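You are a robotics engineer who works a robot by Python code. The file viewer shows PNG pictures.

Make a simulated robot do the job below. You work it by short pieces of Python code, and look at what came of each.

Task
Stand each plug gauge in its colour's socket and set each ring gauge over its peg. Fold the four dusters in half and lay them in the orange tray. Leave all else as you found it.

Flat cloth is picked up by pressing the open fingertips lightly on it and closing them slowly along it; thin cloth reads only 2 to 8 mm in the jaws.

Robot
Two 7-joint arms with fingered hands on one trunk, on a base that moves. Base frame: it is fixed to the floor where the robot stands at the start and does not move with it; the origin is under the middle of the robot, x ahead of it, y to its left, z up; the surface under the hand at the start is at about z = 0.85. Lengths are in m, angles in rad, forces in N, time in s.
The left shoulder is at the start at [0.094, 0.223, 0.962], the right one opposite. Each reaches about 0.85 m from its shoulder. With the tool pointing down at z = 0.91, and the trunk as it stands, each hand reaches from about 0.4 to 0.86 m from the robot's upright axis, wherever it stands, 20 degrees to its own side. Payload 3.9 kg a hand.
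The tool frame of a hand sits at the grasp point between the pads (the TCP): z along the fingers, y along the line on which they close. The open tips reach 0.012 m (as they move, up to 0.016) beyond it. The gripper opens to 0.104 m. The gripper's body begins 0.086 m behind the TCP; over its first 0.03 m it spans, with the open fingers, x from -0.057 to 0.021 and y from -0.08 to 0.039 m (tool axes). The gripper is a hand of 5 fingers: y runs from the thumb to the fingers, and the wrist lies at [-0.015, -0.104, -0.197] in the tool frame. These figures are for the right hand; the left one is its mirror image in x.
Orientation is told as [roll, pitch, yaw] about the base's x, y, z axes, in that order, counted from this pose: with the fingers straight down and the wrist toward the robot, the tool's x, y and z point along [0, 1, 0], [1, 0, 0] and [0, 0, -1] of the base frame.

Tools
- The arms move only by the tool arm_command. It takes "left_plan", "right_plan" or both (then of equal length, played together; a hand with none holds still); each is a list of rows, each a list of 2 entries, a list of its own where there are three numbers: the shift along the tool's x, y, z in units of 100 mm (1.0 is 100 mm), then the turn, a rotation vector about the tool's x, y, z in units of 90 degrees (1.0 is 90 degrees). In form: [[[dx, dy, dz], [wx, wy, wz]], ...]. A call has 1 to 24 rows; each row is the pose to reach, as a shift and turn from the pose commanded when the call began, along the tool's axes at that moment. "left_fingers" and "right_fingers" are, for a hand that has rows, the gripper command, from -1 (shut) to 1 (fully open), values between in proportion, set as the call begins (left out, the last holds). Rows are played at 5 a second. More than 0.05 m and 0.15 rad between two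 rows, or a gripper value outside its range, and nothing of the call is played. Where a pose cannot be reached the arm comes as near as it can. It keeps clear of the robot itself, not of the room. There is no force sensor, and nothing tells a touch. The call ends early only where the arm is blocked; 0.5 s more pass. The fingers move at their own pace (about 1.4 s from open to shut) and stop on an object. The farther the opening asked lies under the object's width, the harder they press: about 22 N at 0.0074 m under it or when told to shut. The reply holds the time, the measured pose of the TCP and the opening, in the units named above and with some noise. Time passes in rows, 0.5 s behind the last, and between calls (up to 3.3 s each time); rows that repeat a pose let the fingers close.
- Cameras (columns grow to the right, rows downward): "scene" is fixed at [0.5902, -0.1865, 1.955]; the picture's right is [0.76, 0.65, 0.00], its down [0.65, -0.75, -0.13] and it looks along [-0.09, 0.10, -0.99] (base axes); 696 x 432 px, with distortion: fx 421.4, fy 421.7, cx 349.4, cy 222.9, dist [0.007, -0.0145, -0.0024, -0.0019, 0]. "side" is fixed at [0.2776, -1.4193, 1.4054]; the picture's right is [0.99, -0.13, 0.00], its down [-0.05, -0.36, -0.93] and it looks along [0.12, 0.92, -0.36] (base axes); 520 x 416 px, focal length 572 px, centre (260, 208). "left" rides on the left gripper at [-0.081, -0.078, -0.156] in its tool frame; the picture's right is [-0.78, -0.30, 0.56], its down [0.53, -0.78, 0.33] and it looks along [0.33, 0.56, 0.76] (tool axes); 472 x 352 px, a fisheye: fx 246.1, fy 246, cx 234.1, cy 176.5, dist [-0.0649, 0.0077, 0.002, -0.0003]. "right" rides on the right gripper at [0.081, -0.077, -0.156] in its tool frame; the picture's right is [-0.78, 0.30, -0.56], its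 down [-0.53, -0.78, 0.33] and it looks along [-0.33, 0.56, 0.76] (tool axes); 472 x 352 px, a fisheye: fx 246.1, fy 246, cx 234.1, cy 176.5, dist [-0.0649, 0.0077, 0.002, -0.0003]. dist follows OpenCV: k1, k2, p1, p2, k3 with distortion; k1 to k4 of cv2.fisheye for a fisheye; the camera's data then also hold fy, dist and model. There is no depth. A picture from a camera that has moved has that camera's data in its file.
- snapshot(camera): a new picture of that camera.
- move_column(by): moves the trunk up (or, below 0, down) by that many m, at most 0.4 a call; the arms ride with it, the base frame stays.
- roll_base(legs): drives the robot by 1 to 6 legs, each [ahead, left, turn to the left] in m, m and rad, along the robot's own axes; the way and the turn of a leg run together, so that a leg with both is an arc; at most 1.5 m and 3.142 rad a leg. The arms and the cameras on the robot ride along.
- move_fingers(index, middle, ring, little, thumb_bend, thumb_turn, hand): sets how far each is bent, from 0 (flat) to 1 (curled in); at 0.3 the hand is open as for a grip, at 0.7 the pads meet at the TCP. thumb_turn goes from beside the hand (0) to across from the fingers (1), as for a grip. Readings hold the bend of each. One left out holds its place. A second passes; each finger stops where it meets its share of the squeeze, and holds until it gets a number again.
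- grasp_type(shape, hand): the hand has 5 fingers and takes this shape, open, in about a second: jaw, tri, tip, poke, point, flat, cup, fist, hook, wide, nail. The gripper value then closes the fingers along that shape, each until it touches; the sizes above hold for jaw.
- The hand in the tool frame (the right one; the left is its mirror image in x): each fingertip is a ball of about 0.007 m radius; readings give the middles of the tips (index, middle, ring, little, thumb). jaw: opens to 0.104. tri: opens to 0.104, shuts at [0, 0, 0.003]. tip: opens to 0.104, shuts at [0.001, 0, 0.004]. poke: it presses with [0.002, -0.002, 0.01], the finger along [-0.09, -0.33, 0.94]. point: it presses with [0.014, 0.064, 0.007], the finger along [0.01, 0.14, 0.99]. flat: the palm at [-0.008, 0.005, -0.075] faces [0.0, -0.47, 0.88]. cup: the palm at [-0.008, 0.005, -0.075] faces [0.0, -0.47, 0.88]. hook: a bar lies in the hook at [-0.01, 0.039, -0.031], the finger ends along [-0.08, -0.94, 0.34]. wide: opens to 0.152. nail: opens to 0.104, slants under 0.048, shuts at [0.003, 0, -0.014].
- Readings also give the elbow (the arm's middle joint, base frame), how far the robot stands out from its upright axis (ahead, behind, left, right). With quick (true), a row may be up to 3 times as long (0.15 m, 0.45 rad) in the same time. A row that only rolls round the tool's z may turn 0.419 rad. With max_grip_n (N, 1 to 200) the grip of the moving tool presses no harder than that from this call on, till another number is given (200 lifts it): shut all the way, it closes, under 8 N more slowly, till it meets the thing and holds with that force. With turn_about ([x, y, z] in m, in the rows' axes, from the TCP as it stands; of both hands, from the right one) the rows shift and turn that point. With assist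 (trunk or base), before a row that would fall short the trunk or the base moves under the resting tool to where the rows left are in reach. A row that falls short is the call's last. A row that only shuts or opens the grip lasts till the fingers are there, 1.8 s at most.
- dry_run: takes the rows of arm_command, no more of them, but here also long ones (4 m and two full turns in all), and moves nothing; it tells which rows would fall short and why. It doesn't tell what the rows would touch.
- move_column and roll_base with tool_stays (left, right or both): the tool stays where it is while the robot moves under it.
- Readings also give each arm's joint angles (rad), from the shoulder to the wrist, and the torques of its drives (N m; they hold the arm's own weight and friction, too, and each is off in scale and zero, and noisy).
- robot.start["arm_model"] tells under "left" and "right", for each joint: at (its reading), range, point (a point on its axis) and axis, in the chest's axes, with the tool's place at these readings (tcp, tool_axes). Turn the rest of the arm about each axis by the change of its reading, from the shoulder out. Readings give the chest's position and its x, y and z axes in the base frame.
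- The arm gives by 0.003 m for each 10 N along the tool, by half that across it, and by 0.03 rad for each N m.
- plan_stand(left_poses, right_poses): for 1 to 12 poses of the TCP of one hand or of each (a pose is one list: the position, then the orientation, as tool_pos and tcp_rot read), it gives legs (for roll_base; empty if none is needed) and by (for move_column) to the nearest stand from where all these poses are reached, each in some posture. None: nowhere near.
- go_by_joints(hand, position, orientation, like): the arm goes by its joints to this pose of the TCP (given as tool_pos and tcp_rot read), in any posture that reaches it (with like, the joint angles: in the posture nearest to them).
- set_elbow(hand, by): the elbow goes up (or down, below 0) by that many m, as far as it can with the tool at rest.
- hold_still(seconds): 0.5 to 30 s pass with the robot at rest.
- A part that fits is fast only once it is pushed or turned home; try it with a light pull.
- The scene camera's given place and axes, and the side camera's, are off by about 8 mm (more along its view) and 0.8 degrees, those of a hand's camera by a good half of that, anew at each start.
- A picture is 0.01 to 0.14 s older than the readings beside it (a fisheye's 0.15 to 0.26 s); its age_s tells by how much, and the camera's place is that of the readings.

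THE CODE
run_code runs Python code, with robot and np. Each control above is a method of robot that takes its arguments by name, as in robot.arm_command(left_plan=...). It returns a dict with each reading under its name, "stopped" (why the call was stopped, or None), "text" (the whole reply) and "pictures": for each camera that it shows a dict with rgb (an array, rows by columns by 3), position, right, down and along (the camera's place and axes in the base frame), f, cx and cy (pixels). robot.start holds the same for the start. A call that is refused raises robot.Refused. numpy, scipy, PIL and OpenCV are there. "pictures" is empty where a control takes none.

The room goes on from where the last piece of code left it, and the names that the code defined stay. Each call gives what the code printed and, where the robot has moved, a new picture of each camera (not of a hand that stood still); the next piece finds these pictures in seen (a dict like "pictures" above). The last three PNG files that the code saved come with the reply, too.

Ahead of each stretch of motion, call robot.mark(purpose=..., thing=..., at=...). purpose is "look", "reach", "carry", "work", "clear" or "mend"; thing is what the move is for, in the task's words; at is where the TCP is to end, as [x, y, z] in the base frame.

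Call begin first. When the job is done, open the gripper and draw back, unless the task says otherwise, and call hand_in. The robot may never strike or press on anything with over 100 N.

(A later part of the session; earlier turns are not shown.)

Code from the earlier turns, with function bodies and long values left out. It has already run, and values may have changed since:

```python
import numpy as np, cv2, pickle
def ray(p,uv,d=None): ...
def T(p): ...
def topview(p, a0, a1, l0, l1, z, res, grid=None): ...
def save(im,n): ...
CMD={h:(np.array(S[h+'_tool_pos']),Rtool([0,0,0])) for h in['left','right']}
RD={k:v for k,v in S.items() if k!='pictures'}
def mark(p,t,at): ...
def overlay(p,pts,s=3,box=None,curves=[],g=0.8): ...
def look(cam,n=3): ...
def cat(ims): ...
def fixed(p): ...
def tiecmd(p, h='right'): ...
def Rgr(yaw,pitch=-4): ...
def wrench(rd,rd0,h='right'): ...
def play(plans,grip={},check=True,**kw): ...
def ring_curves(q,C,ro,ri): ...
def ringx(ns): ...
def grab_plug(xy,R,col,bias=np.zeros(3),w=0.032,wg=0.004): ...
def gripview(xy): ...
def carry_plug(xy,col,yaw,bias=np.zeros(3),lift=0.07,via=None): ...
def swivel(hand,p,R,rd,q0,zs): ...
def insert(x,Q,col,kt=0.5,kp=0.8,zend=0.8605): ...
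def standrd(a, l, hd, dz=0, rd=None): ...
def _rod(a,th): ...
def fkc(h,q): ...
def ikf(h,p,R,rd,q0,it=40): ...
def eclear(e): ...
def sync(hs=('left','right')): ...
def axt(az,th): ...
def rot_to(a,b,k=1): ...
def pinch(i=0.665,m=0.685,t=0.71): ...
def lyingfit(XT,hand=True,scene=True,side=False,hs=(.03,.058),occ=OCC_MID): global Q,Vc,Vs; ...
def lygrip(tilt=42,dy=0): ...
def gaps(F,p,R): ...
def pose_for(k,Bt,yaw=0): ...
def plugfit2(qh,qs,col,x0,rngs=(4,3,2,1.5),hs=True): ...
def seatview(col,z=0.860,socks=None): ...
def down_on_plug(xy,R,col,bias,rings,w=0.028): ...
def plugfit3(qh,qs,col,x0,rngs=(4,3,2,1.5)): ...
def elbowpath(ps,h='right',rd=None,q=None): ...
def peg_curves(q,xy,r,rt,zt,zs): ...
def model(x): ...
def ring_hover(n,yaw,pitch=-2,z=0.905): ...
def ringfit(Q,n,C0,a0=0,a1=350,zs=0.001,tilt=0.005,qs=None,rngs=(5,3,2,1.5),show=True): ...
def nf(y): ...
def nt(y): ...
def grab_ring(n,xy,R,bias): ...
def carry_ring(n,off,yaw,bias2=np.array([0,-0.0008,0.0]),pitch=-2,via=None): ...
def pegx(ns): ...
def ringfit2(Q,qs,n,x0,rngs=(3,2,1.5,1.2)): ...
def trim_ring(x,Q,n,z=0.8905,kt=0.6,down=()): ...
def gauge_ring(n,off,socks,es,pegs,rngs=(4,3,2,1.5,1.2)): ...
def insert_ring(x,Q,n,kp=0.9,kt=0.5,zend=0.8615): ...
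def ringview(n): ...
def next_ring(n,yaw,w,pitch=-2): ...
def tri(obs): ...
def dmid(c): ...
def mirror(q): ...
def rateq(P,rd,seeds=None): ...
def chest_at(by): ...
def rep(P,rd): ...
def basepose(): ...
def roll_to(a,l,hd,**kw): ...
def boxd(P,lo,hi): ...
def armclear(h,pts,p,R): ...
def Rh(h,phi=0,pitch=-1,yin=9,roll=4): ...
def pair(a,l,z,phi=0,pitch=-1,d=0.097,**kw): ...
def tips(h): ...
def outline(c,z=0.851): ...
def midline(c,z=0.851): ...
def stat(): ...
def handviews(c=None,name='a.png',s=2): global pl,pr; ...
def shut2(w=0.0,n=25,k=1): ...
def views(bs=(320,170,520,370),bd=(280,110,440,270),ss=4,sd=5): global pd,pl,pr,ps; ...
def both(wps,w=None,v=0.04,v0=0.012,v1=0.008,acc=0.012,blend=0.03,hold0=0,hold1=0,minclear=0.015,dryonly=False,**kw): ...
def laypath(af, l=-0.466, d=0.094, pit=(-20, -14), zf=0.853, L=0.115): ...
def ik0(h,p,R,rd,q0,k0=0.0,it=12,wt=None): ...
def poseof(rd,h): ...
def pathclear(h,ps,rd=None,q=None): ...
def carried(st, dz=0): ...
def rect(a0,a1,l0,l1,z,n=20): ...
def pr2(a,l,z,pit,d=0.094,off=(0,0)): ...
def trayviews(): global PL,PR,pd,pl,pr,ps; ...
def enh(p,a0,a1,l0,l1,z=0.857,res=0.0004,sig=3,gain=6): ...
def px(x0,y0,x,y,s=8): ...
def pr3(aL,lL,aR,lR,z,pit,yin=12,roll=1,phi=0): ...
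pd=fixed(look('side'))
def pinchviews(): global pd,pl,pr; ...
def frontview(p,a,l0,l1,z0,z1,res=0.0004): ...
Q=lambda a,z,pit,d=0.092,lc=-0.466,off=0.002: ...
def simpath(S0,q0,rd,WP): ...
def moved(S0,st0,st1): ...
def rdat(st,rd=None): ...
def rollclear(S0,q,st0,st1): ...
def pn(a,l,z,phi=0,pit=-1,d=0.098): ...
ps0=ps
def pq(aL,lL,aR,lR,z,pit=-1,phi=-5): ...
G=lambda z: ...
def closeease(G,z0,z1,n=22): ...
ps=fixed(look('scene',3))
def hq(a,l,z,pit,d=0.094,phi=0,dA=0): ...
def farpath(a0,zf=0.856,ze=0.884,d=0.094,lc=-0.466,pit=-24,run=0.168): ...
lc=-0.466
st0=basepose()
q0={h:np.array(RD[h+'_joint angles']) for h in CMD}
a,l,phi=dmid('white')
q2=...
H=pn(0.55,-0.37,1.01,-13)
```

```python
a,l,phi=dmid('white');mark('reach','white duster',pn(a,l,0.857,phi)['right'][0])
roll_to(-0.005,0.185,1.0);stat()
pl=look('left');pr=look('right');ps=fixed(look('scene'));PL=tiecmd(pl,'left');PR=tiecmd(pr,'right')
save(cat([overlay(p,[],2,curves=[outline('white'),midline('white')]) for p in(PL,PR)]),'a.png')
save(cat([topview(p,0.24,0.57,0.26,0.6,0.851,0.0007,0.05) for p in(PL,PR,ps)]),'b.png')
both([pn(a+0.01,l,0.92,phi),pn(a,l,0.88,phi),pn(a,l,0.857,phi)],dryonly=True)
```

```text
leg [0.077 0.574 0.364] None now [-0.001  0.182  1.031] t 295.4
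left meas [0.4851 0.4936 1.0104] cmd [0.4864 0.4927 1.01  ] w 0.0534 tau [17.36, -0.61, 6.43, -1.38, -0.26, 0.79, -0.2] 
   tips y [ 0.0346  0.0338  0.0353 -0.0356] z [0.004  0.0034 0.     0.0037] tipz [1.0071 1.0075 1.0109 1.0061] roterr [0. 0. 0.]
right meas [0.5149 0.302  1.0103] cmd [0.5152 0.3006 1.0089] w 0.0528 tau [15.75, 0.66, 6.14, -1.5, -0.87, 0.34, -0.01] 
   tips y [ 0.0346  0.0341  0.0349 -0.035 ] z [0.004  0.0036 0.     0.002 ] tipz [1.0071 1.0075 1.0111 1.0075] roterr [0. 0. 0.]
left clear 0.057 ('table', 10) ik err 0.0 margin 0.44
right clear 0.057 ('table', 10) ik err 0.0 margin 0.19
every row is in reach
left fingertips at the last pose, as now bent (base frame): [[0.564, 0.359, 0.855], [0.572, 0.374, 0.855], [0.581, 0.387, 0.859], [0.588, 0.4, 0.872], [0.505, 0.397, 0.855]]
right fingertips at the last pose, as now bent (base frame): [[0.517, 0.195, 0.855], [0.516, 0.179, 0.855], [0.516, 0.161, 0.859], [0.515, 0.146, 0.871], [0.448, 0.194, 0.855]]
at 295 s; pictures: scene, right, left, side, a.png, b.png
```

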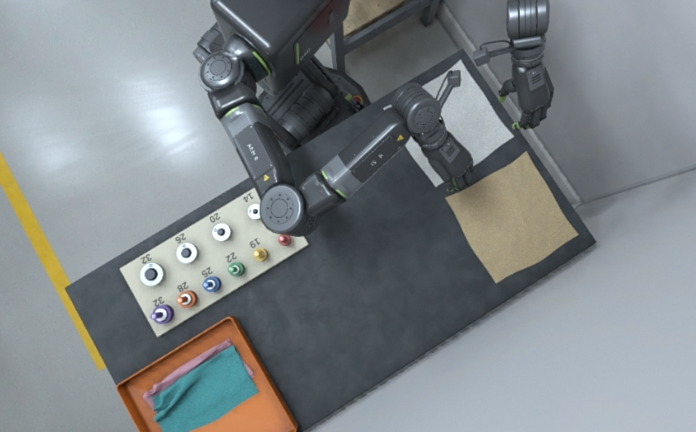

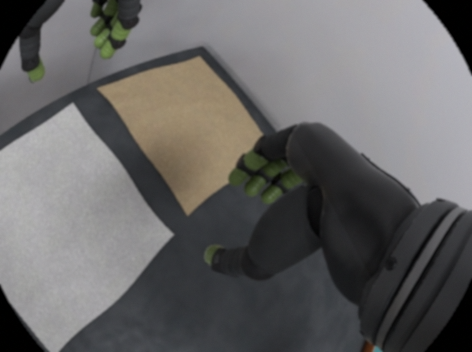

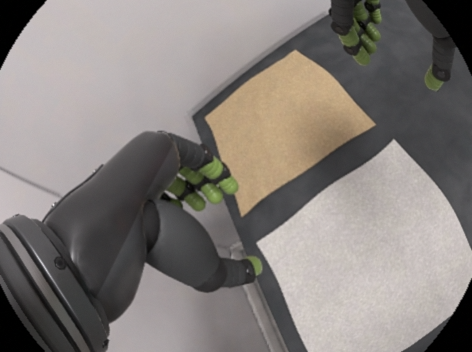

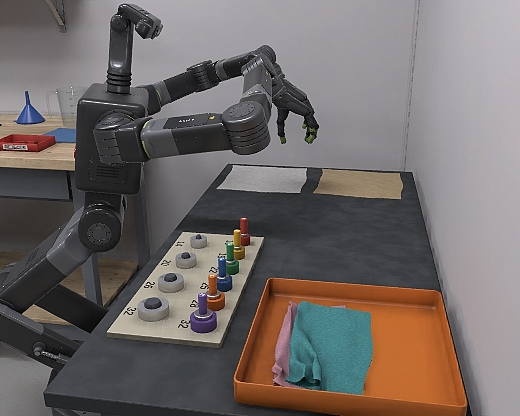

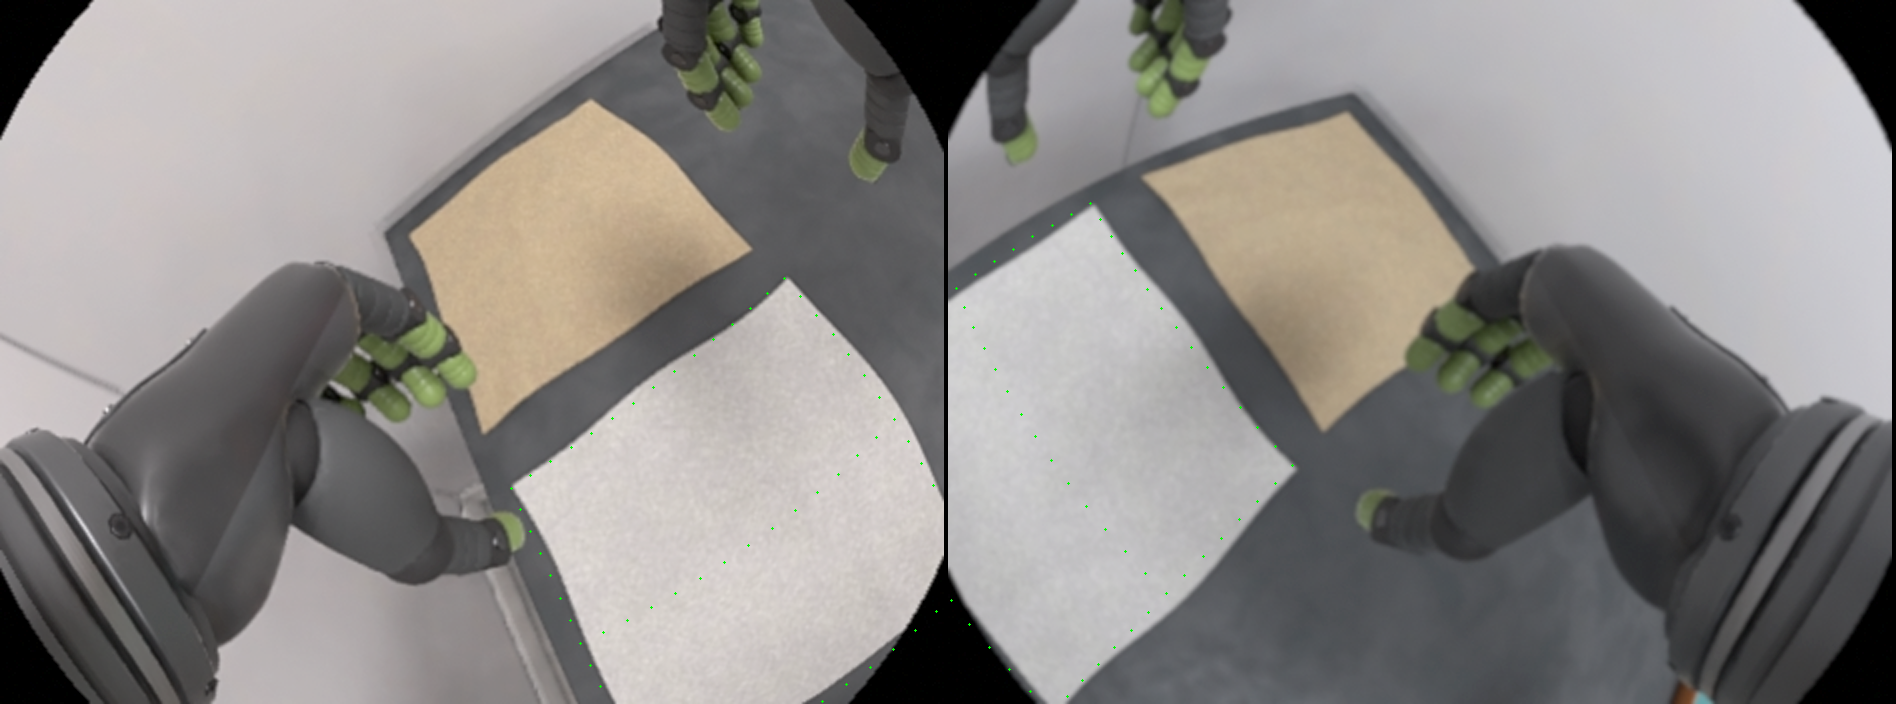

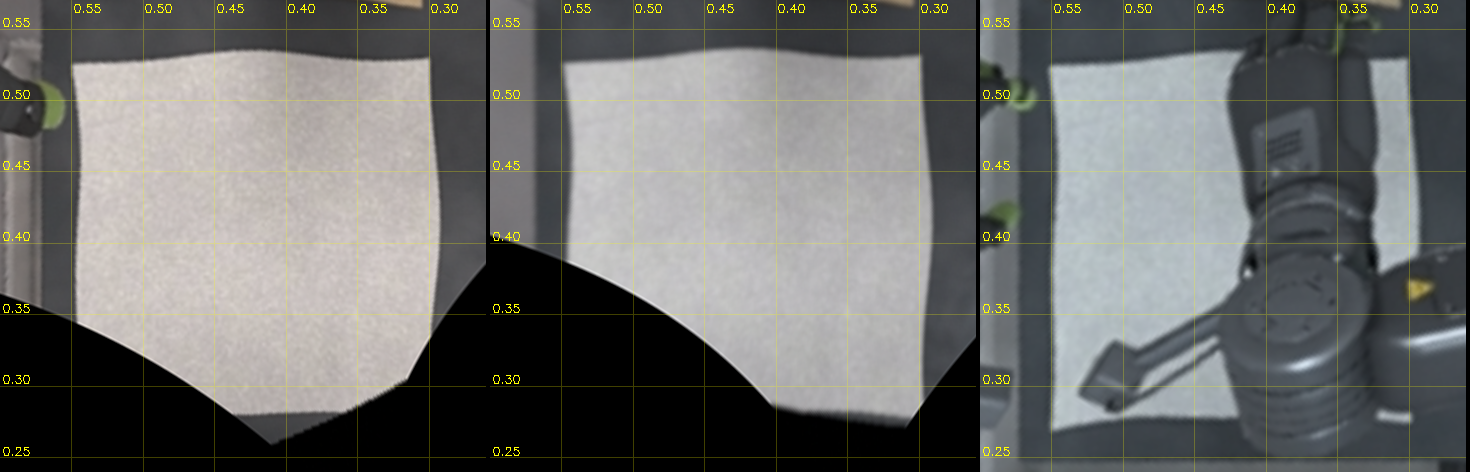

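```python
G=lambda z,da=0:pq(0.4025+da,0.518,0.406+da,0.322,z,-0.9,1.0)
r=both([G(0.92,0.012),G(0.88),G(0.857)],w=0.06,v=0.035,v1=0.003,acc=0.008,blend=0.02)
stat();pinchviews()
```

```text
left clear 0.057 ('table', 10) ik err 0.0 margin 0.45
right clear 0.057 ('table', 10) ik err 0.0 margin 0.2
left n 8 pos [0.5402 0.3715 0.8621] err mm [ 0.6 -1.5  5.1] rot err [-0.17 -0.01  0.02] w 0.0601 elbow [0.054 0.729 1.061]
right n 8 pos [0.4851 0.1874 0.8624] err mm [1.1 2.4 5.4] rot err [0.18 0.41 0.15] w 0.0583 elbow [0.444 0.015 1.064]
left meas [0.4035 0.5167 0.8621] cmd [0.4025 0.518  0.857 ] w 0.0601 tau [11.2, 0.41, 2.56, -0.58, 0.08, 0.02, -0.34] 
   tips y [ 0.0368  0.037   0.037  -0.0382] z [ 0.0039  0.0026 -0.0012  0.0033] tipz [0.8589 0.86   0.8637 0.8581] roterr [-0.16 -0.06  0.02]
right meas [0.4063 0.3246 0.8624] cmd [0.406 0.322 0.857] w 0.0583 tau [10.57, 0.74, 3.1, -0.22, 0.06, -0.08, -0.14] 
   tips y [ 0.037   0.0365  0.0379 -0.0375] z [0.0036 0.0038 0.0002 0.003 ] tipz [0.8591 0.8588 0.8623 0.8591] roterr [0.05 0.44 0.15]
at 298 s; pictures: scene, right, left, side, a.png, c.png
```

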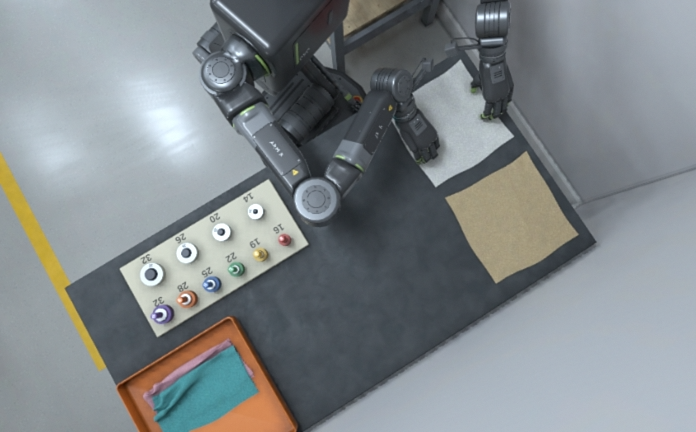

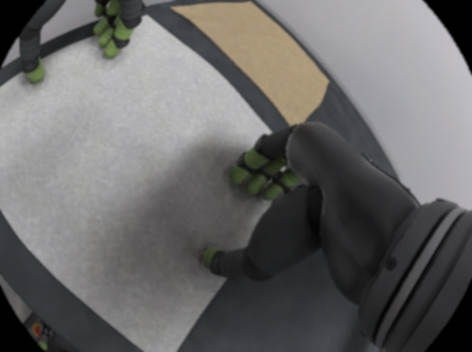

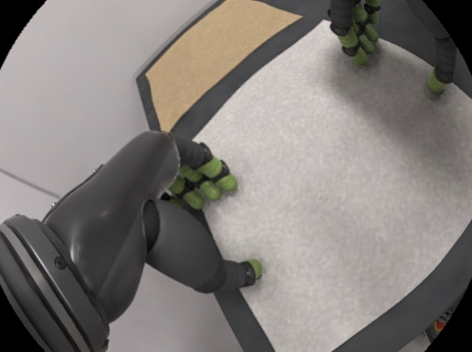

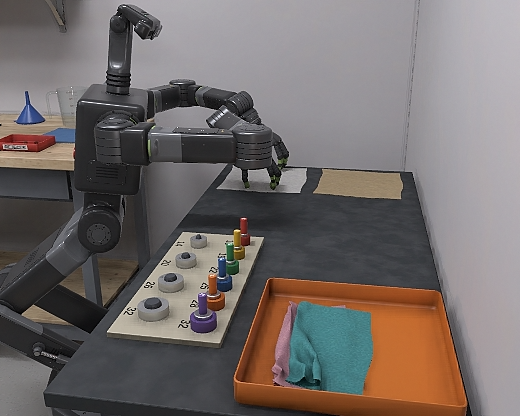

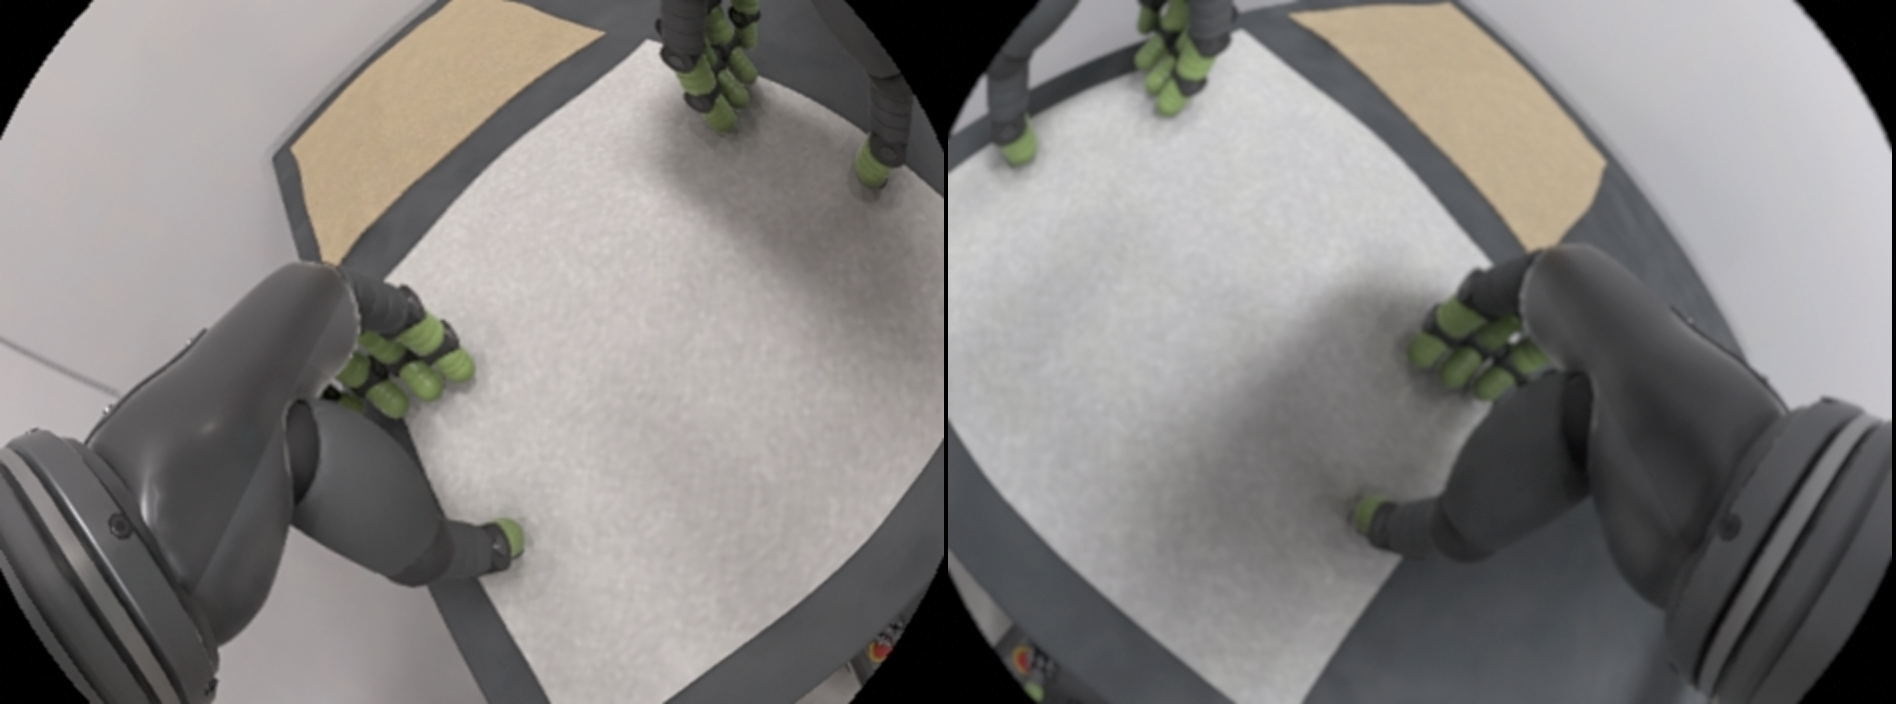

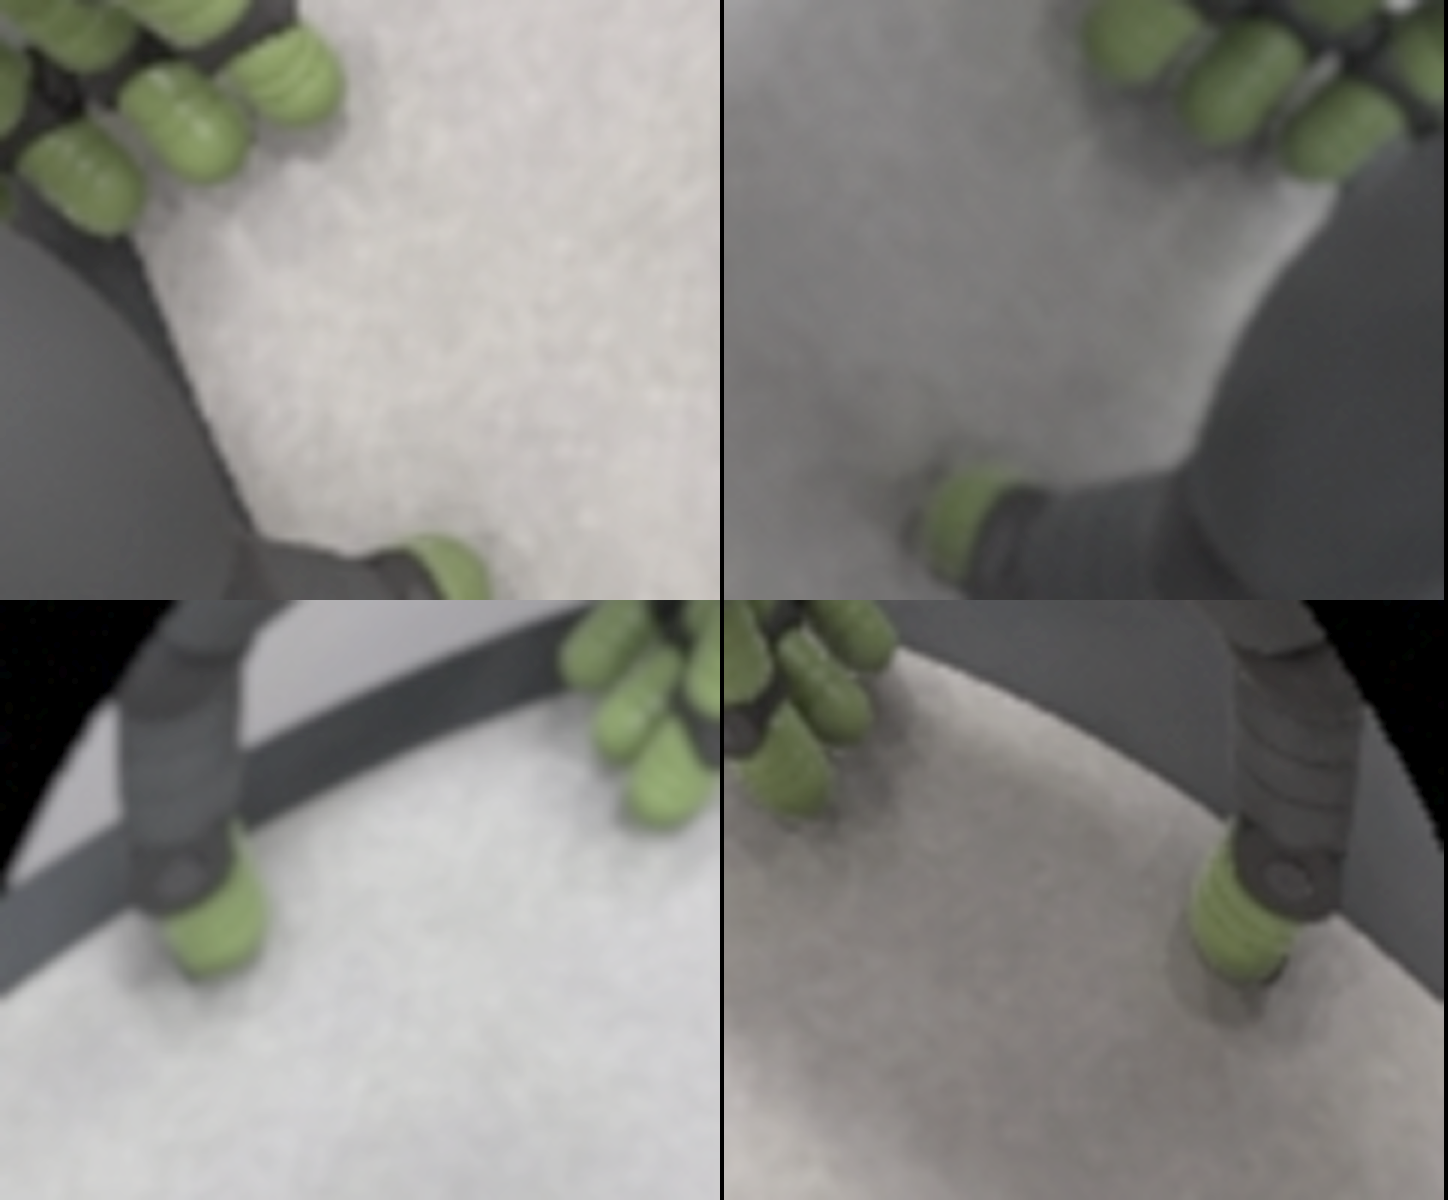

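```python
mark('work','white duster',G(1.0)['right'][0])
def closeease(G,z0,z1,n=22,hold=8):
    zs=[z0,z0]+list(np.linspace(z0,z1,5))[1:]+[z1]*hold
    return play({h:[G(z)[h] for z in zs] for h in('left','right')},{'left':0.0,'right':0.0},max_grip_n=n)
r=closeease(G,0.857,0.8585)
stat();print(RD['left_bend'],RD['right_bend']);pinchviews();ps=fixed(look('scene',3));PL=tiecmd(pl,'left');PR=tiecmd(pr,'right')
save(cat([topview(p,0.24,0.57,0.26,0.6,0.851,0.0007,0.05) for p in(PL,PR,ps)]),'b.png')
```

```text
left n 14 pos [0.5393 0.3732 0.8604] err mm [-0.3  0.2  1.9] rot err [-0.17 -0.01  0.02] w 0.0058 elbow [0.051 0.73  1.062]
right n 14 pos [0.4843 0.1862 0.8633] err mm [0.3 1.2 4.8] rot err [0.15 0.01 0.26] w 0.0034 elbow [0.444 0.013 1.061]
left meas [0.4021 0.5181 0.8604] cmd [0.4025 0.518  0.8585] w 0.0058 tau [12.77, 1.11, 4.8, -0.25, -0.01, 0.24, -0.24] 
   tips y [-0.0023  0.0094  0.0018 -0.0051] z [ 0.0013  0.0016 -0.0001 -0.0014] tipz [0.8591 0.8589 0.8603 0.8617] roterr [-0.16 -0.06  0.02]
right meas [0.4059 0.3232 0.8633] cmd [0.406  0.322  0.8585] w 0.0034 tau [12.78, 0.76, 4.59, 0.36, 0.01, -0.09, -0.1] 
   tips y [ 0.0067 -0.0011  0.0006 -0.0059] z [0.0031 0.0018 0.0014 0.0002] tipz [0.8604 0.8614 0.8617 0.863 ] roterr [0.14 0.05 0.26]
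[0.72, 0.7, 0.71, 0.71, 0.65, 1.0] [0.7, 0.72, 0.71, 0.71, 0.66, 1.0]
at 302 s; pictures: scene, right, left, side, a.png, c.png, b.png
```

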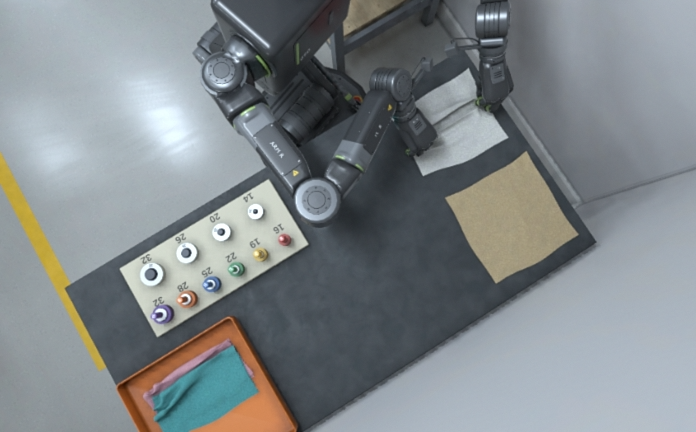

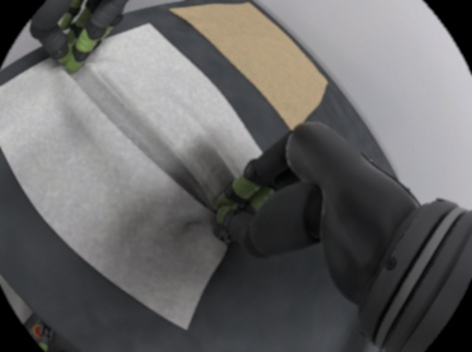

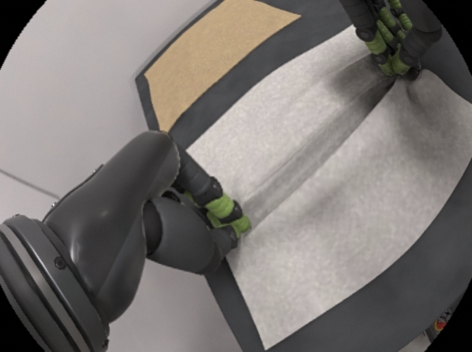

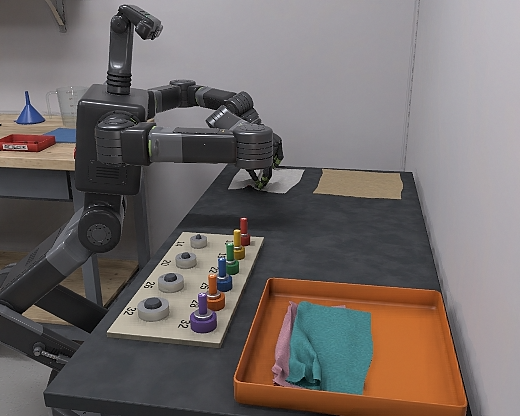

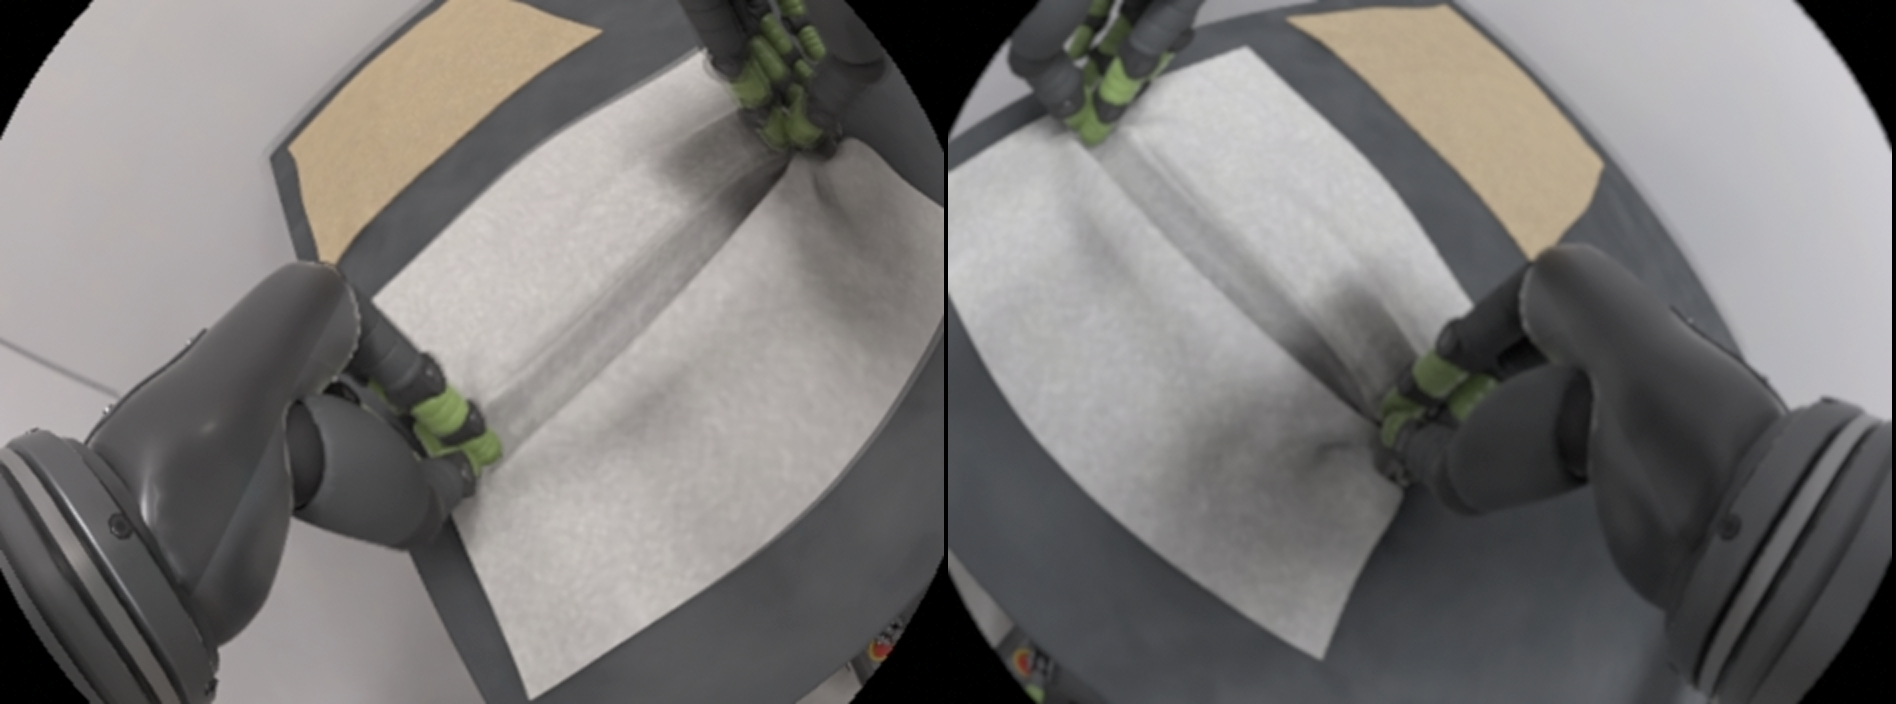

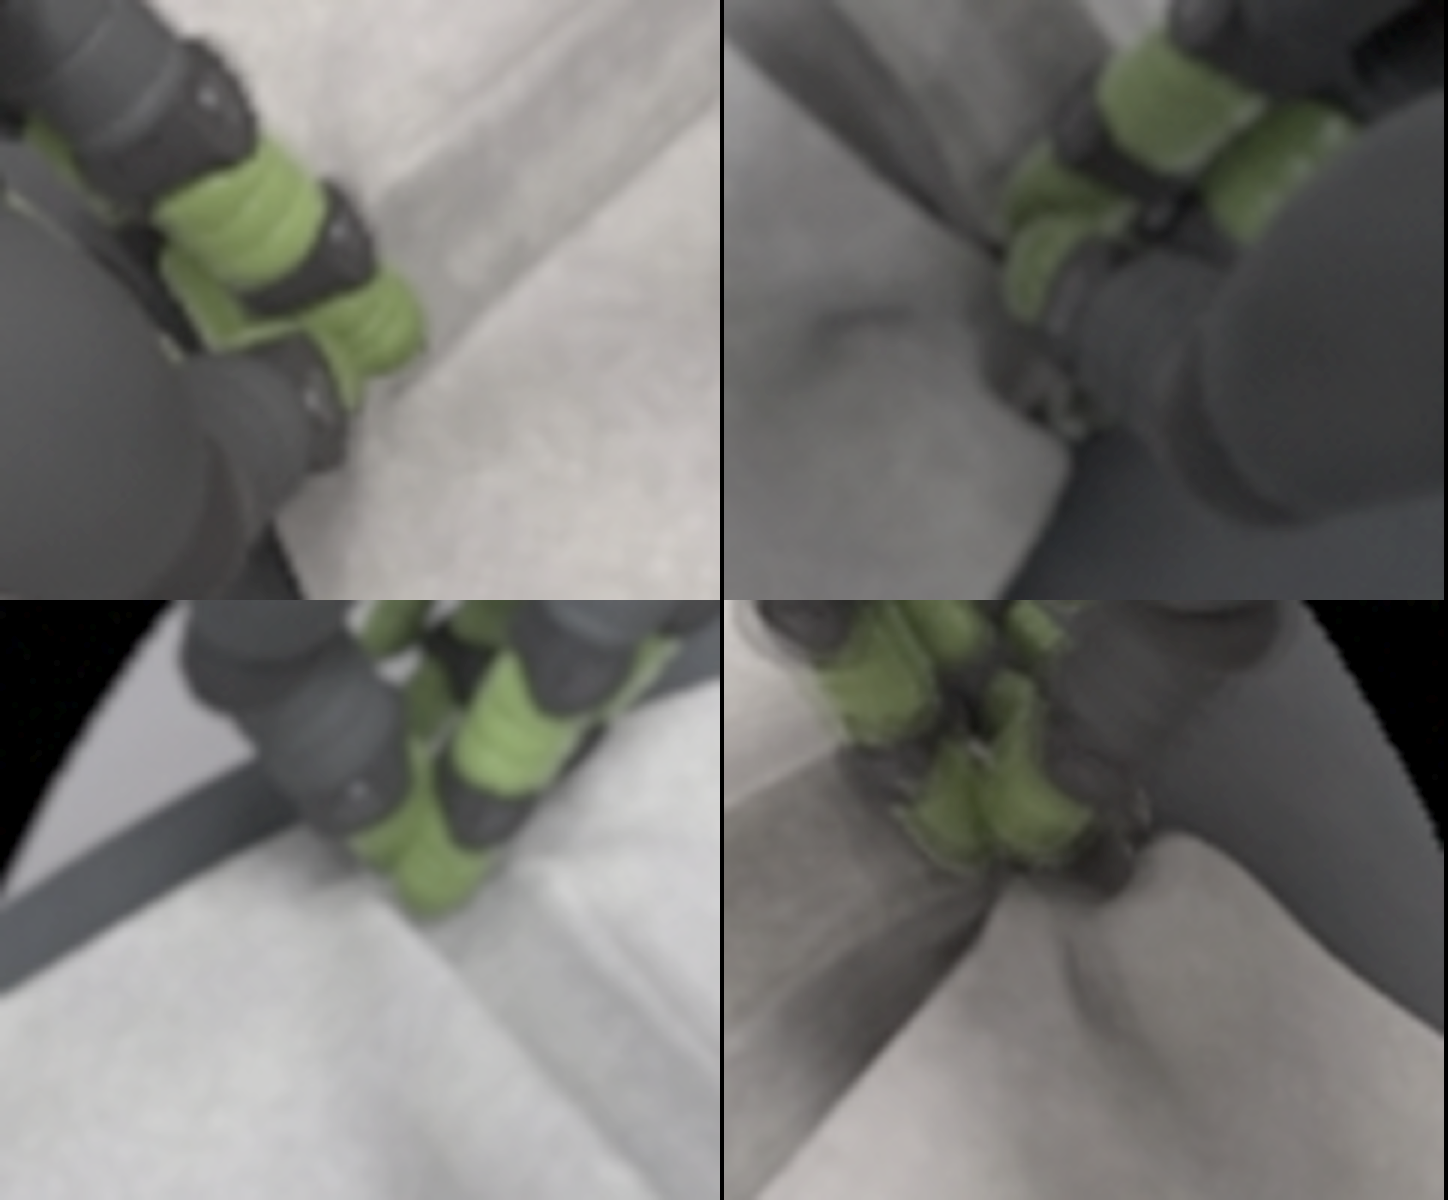

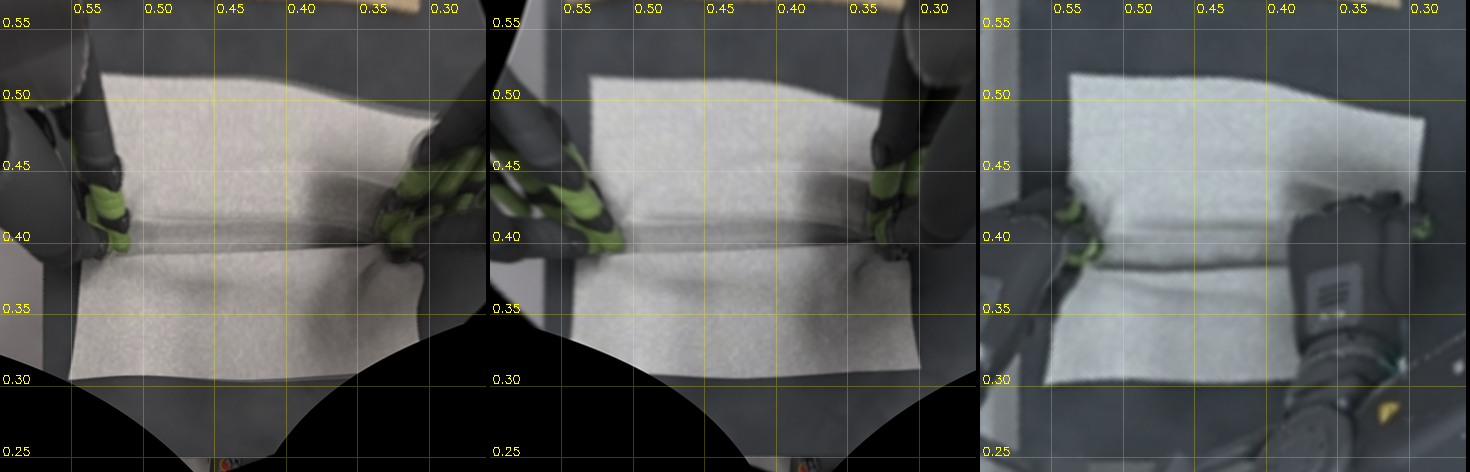

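```python
r=both([pq(0.4025,0.517,0.406,0.323,0.897,-0.9,1.0)],v=0.012,v0=0.003,v1=0.008,acc=0.003)
stat();print(RD['left_bend'],RD['right_bend']);pinchviews();save(overlay(pd,[],8,(200,120,340,220)),'b.png')
```

```text
left clear 0.061 ('table', 10) ik err 0.0 margin 0.44
right clear 0.061 ('table', 10) ik err 0.0 margin 0.22
left n 6 pos [0.5398 0.3722 0.8973] err mm [0.5 0.2 0.3] rot err [-0.25  0.09  0.02] w 0.0012 elbow [0.055 0.728 1.071]
right n 6 pos [0.4841 0.1862 0.8979] err mm [-0.2  0.2  0.9] rot err [0.15 0.01 0.26] w 0.0001 elbow [0.445 0.012 1.095]
left meas [0.4029 0.5173 0.8973] cmd [0.4025 0.517  0.897 ] w 0.0012 tau [14.33, 0.48, 6.26, -0.8, -0.27, 0.67, -0.17] 
   tips y [-0.002   0.0061  0.0042  0.0005] z [ 0.0022  0.0022  0.001  -0.0017] tipz [0.8951 0.8951 0.8961 0.899 ] roterr [-0.26  0.01  0.02]
right meas [0.4057 0.3232 0.8979] cmd [0.406 0.323 0.897] w 0.0001 tau [14.33, 0.83, 5.81, -0.35, -0.84, -0.07, 0.0] 
   tips y [ 0.0067 -0.0074 -0.0002  0.0002] z [ 0.0055  0.0003  0.0001 -0.0011] tipz [0.8925 0.8974 0.8976 0.899 ] roterr [0.14 0.05 0.26]
[0.72, 0.71, 0.71, 0.71, 0.69, 1.0] [0.66, 0.74, 0.72, 0.72, 0.71, 1.0]
at 304 s; pictures: scene, right, left, side, a.png, c.png, b.png
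```

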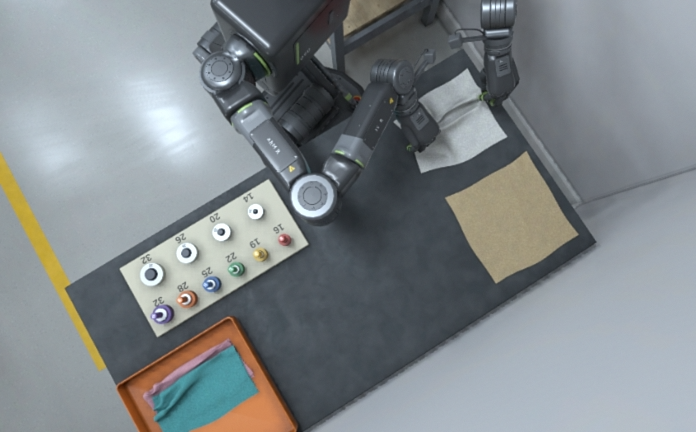

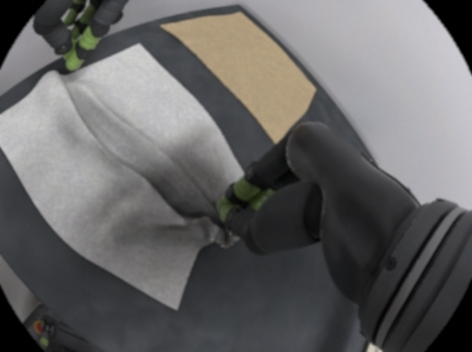

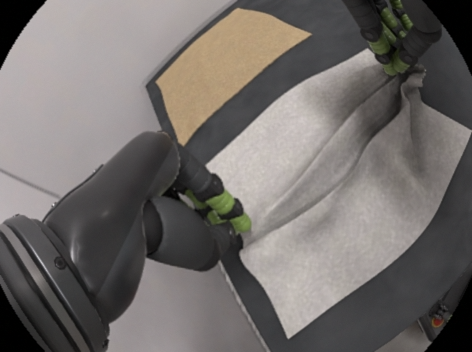

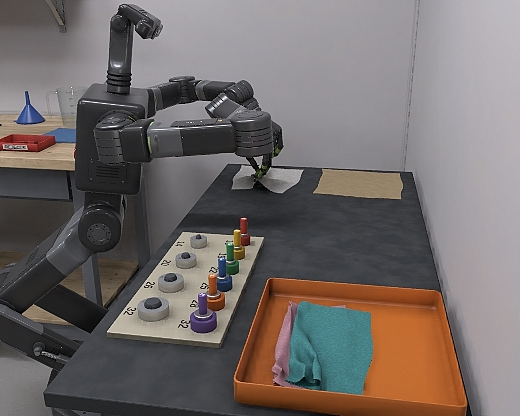

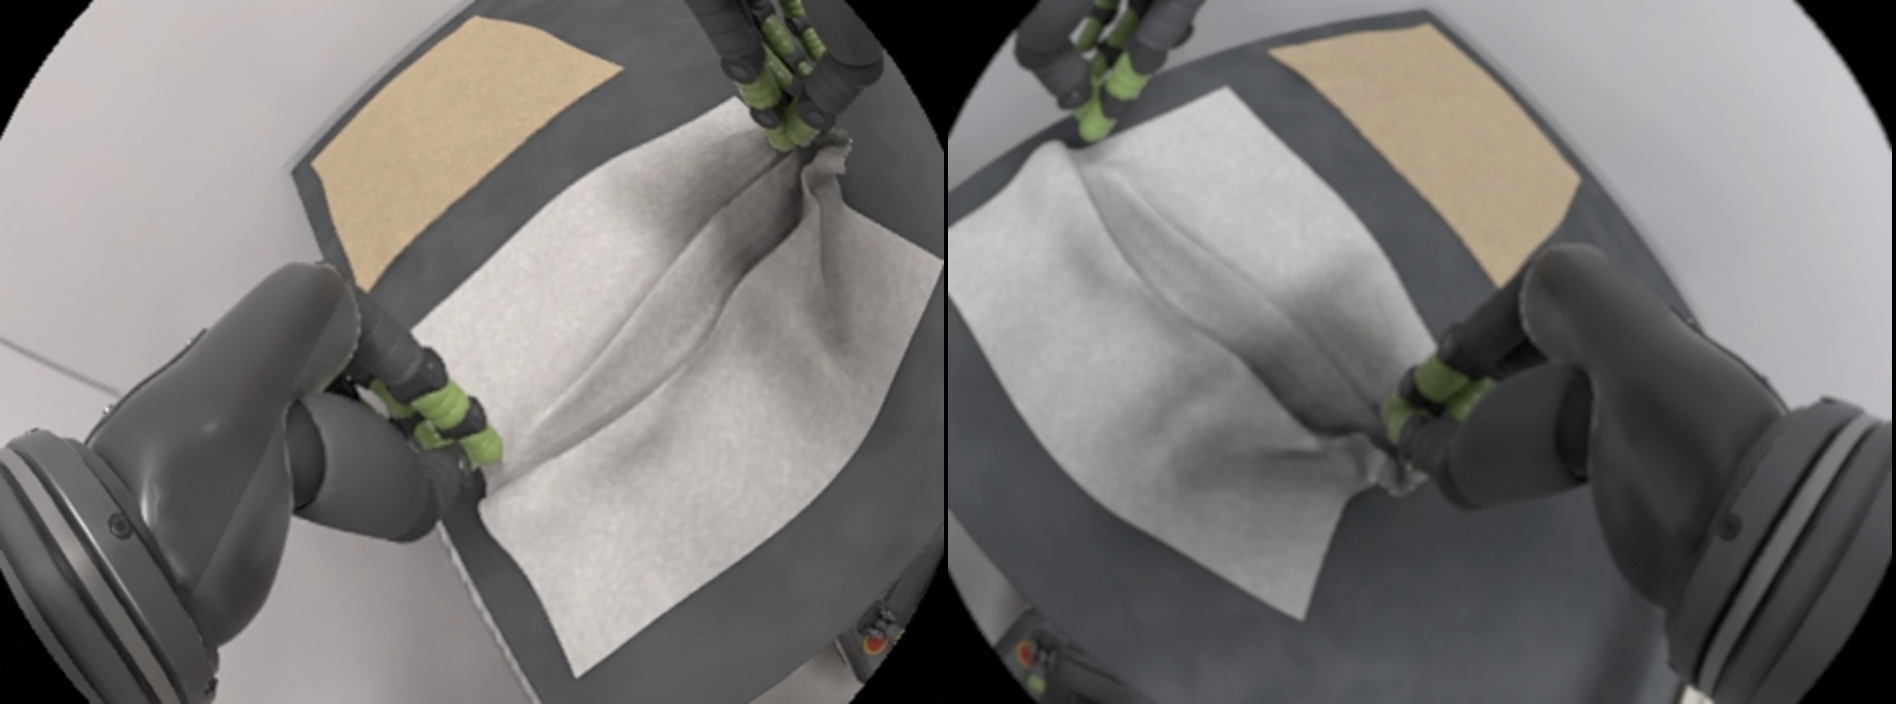

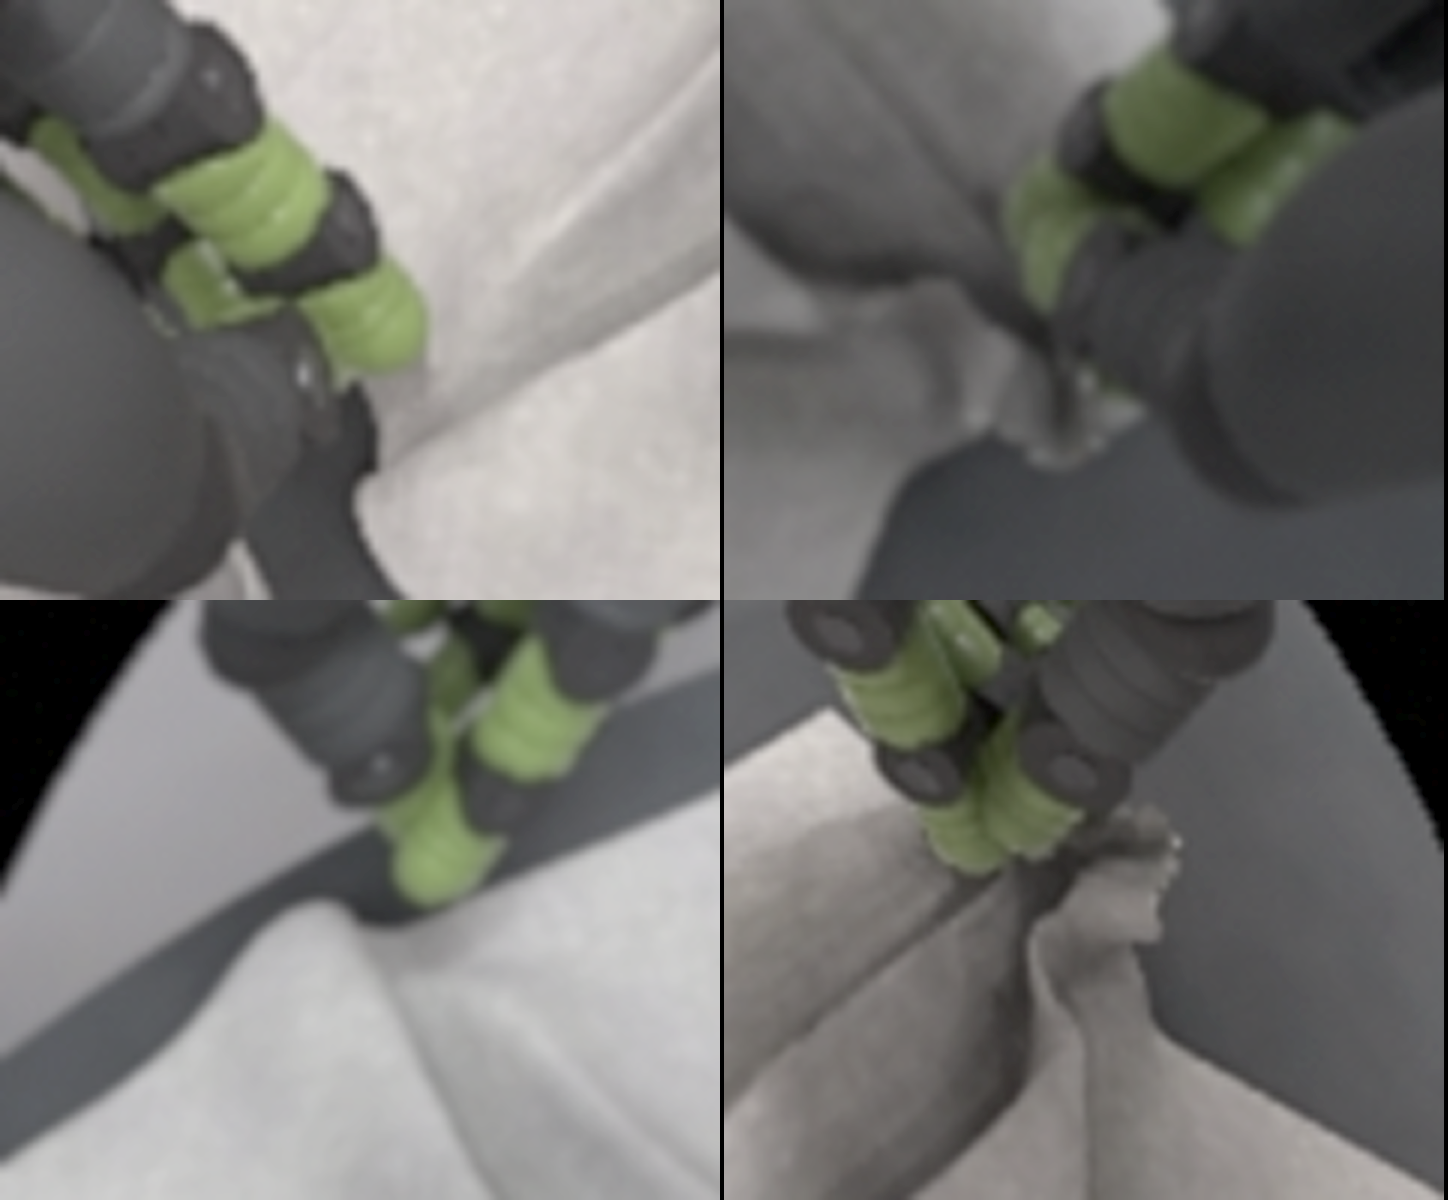

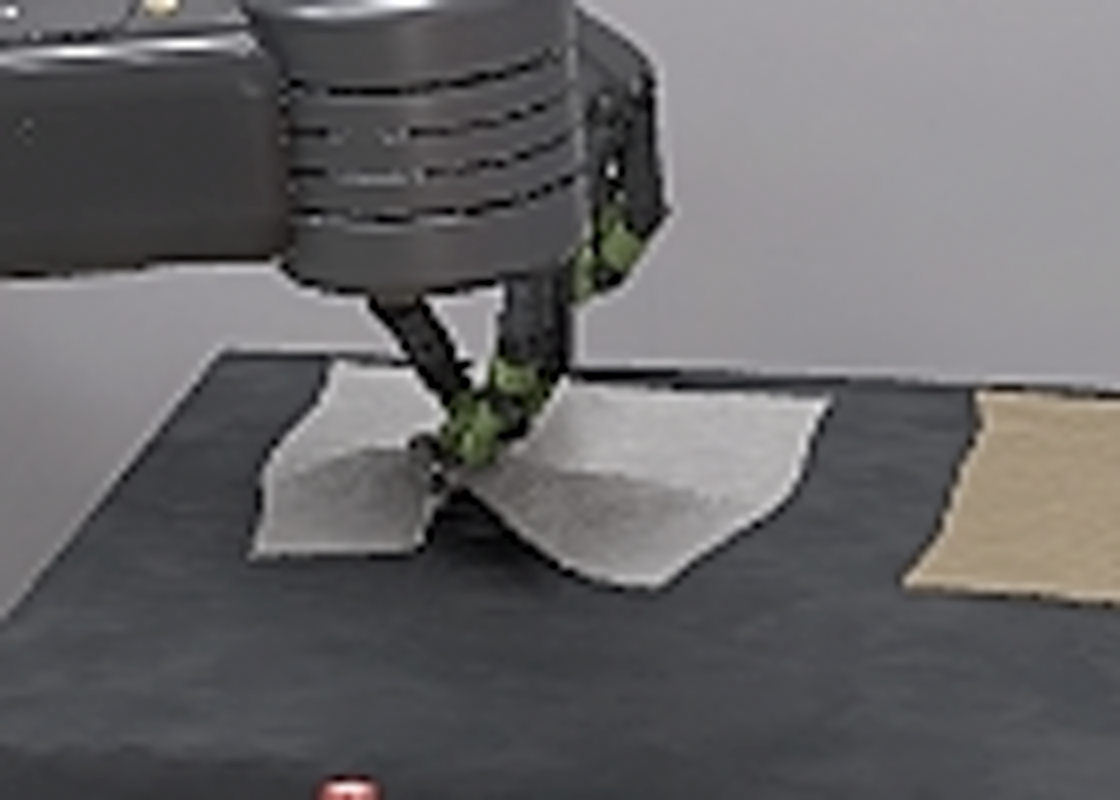

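```python
pl=look('left',8);pr=look('right',8);ps=fixed(look('scene',5));PL=tiecmd(pl,'left');PR=tiecmd(pr,'right')
save(cat([overlay(pl,[],8,(350,20,470,140),g=0.7),overlay(pr,[],8,(160,170,270,280),g=0.55)]),'a.png')
save(cat([topview(p,0.26,0.55,0.26,0.6,0.853,0.0006,0.05) for p in(PL,PR,ps)]),'b.png')
print(RD['right_fingertips'])
print('left crest at edge',T(tri([(PL,(241,254)),(PR,(53,71))])).round(3))
```

```text
[[0.0059, 0.0067, 0.0055], [-0.0094, -0.0074, 0.0003], [-0.0272, -0.0002, 0.0001], [-0.0435, 0.002, -0.0123], [0.0013, 0.0002, -0.0011]]
left crest at edge [0.391 0.538 0.868]
at 304 s; pictures: a.png, b.png
```

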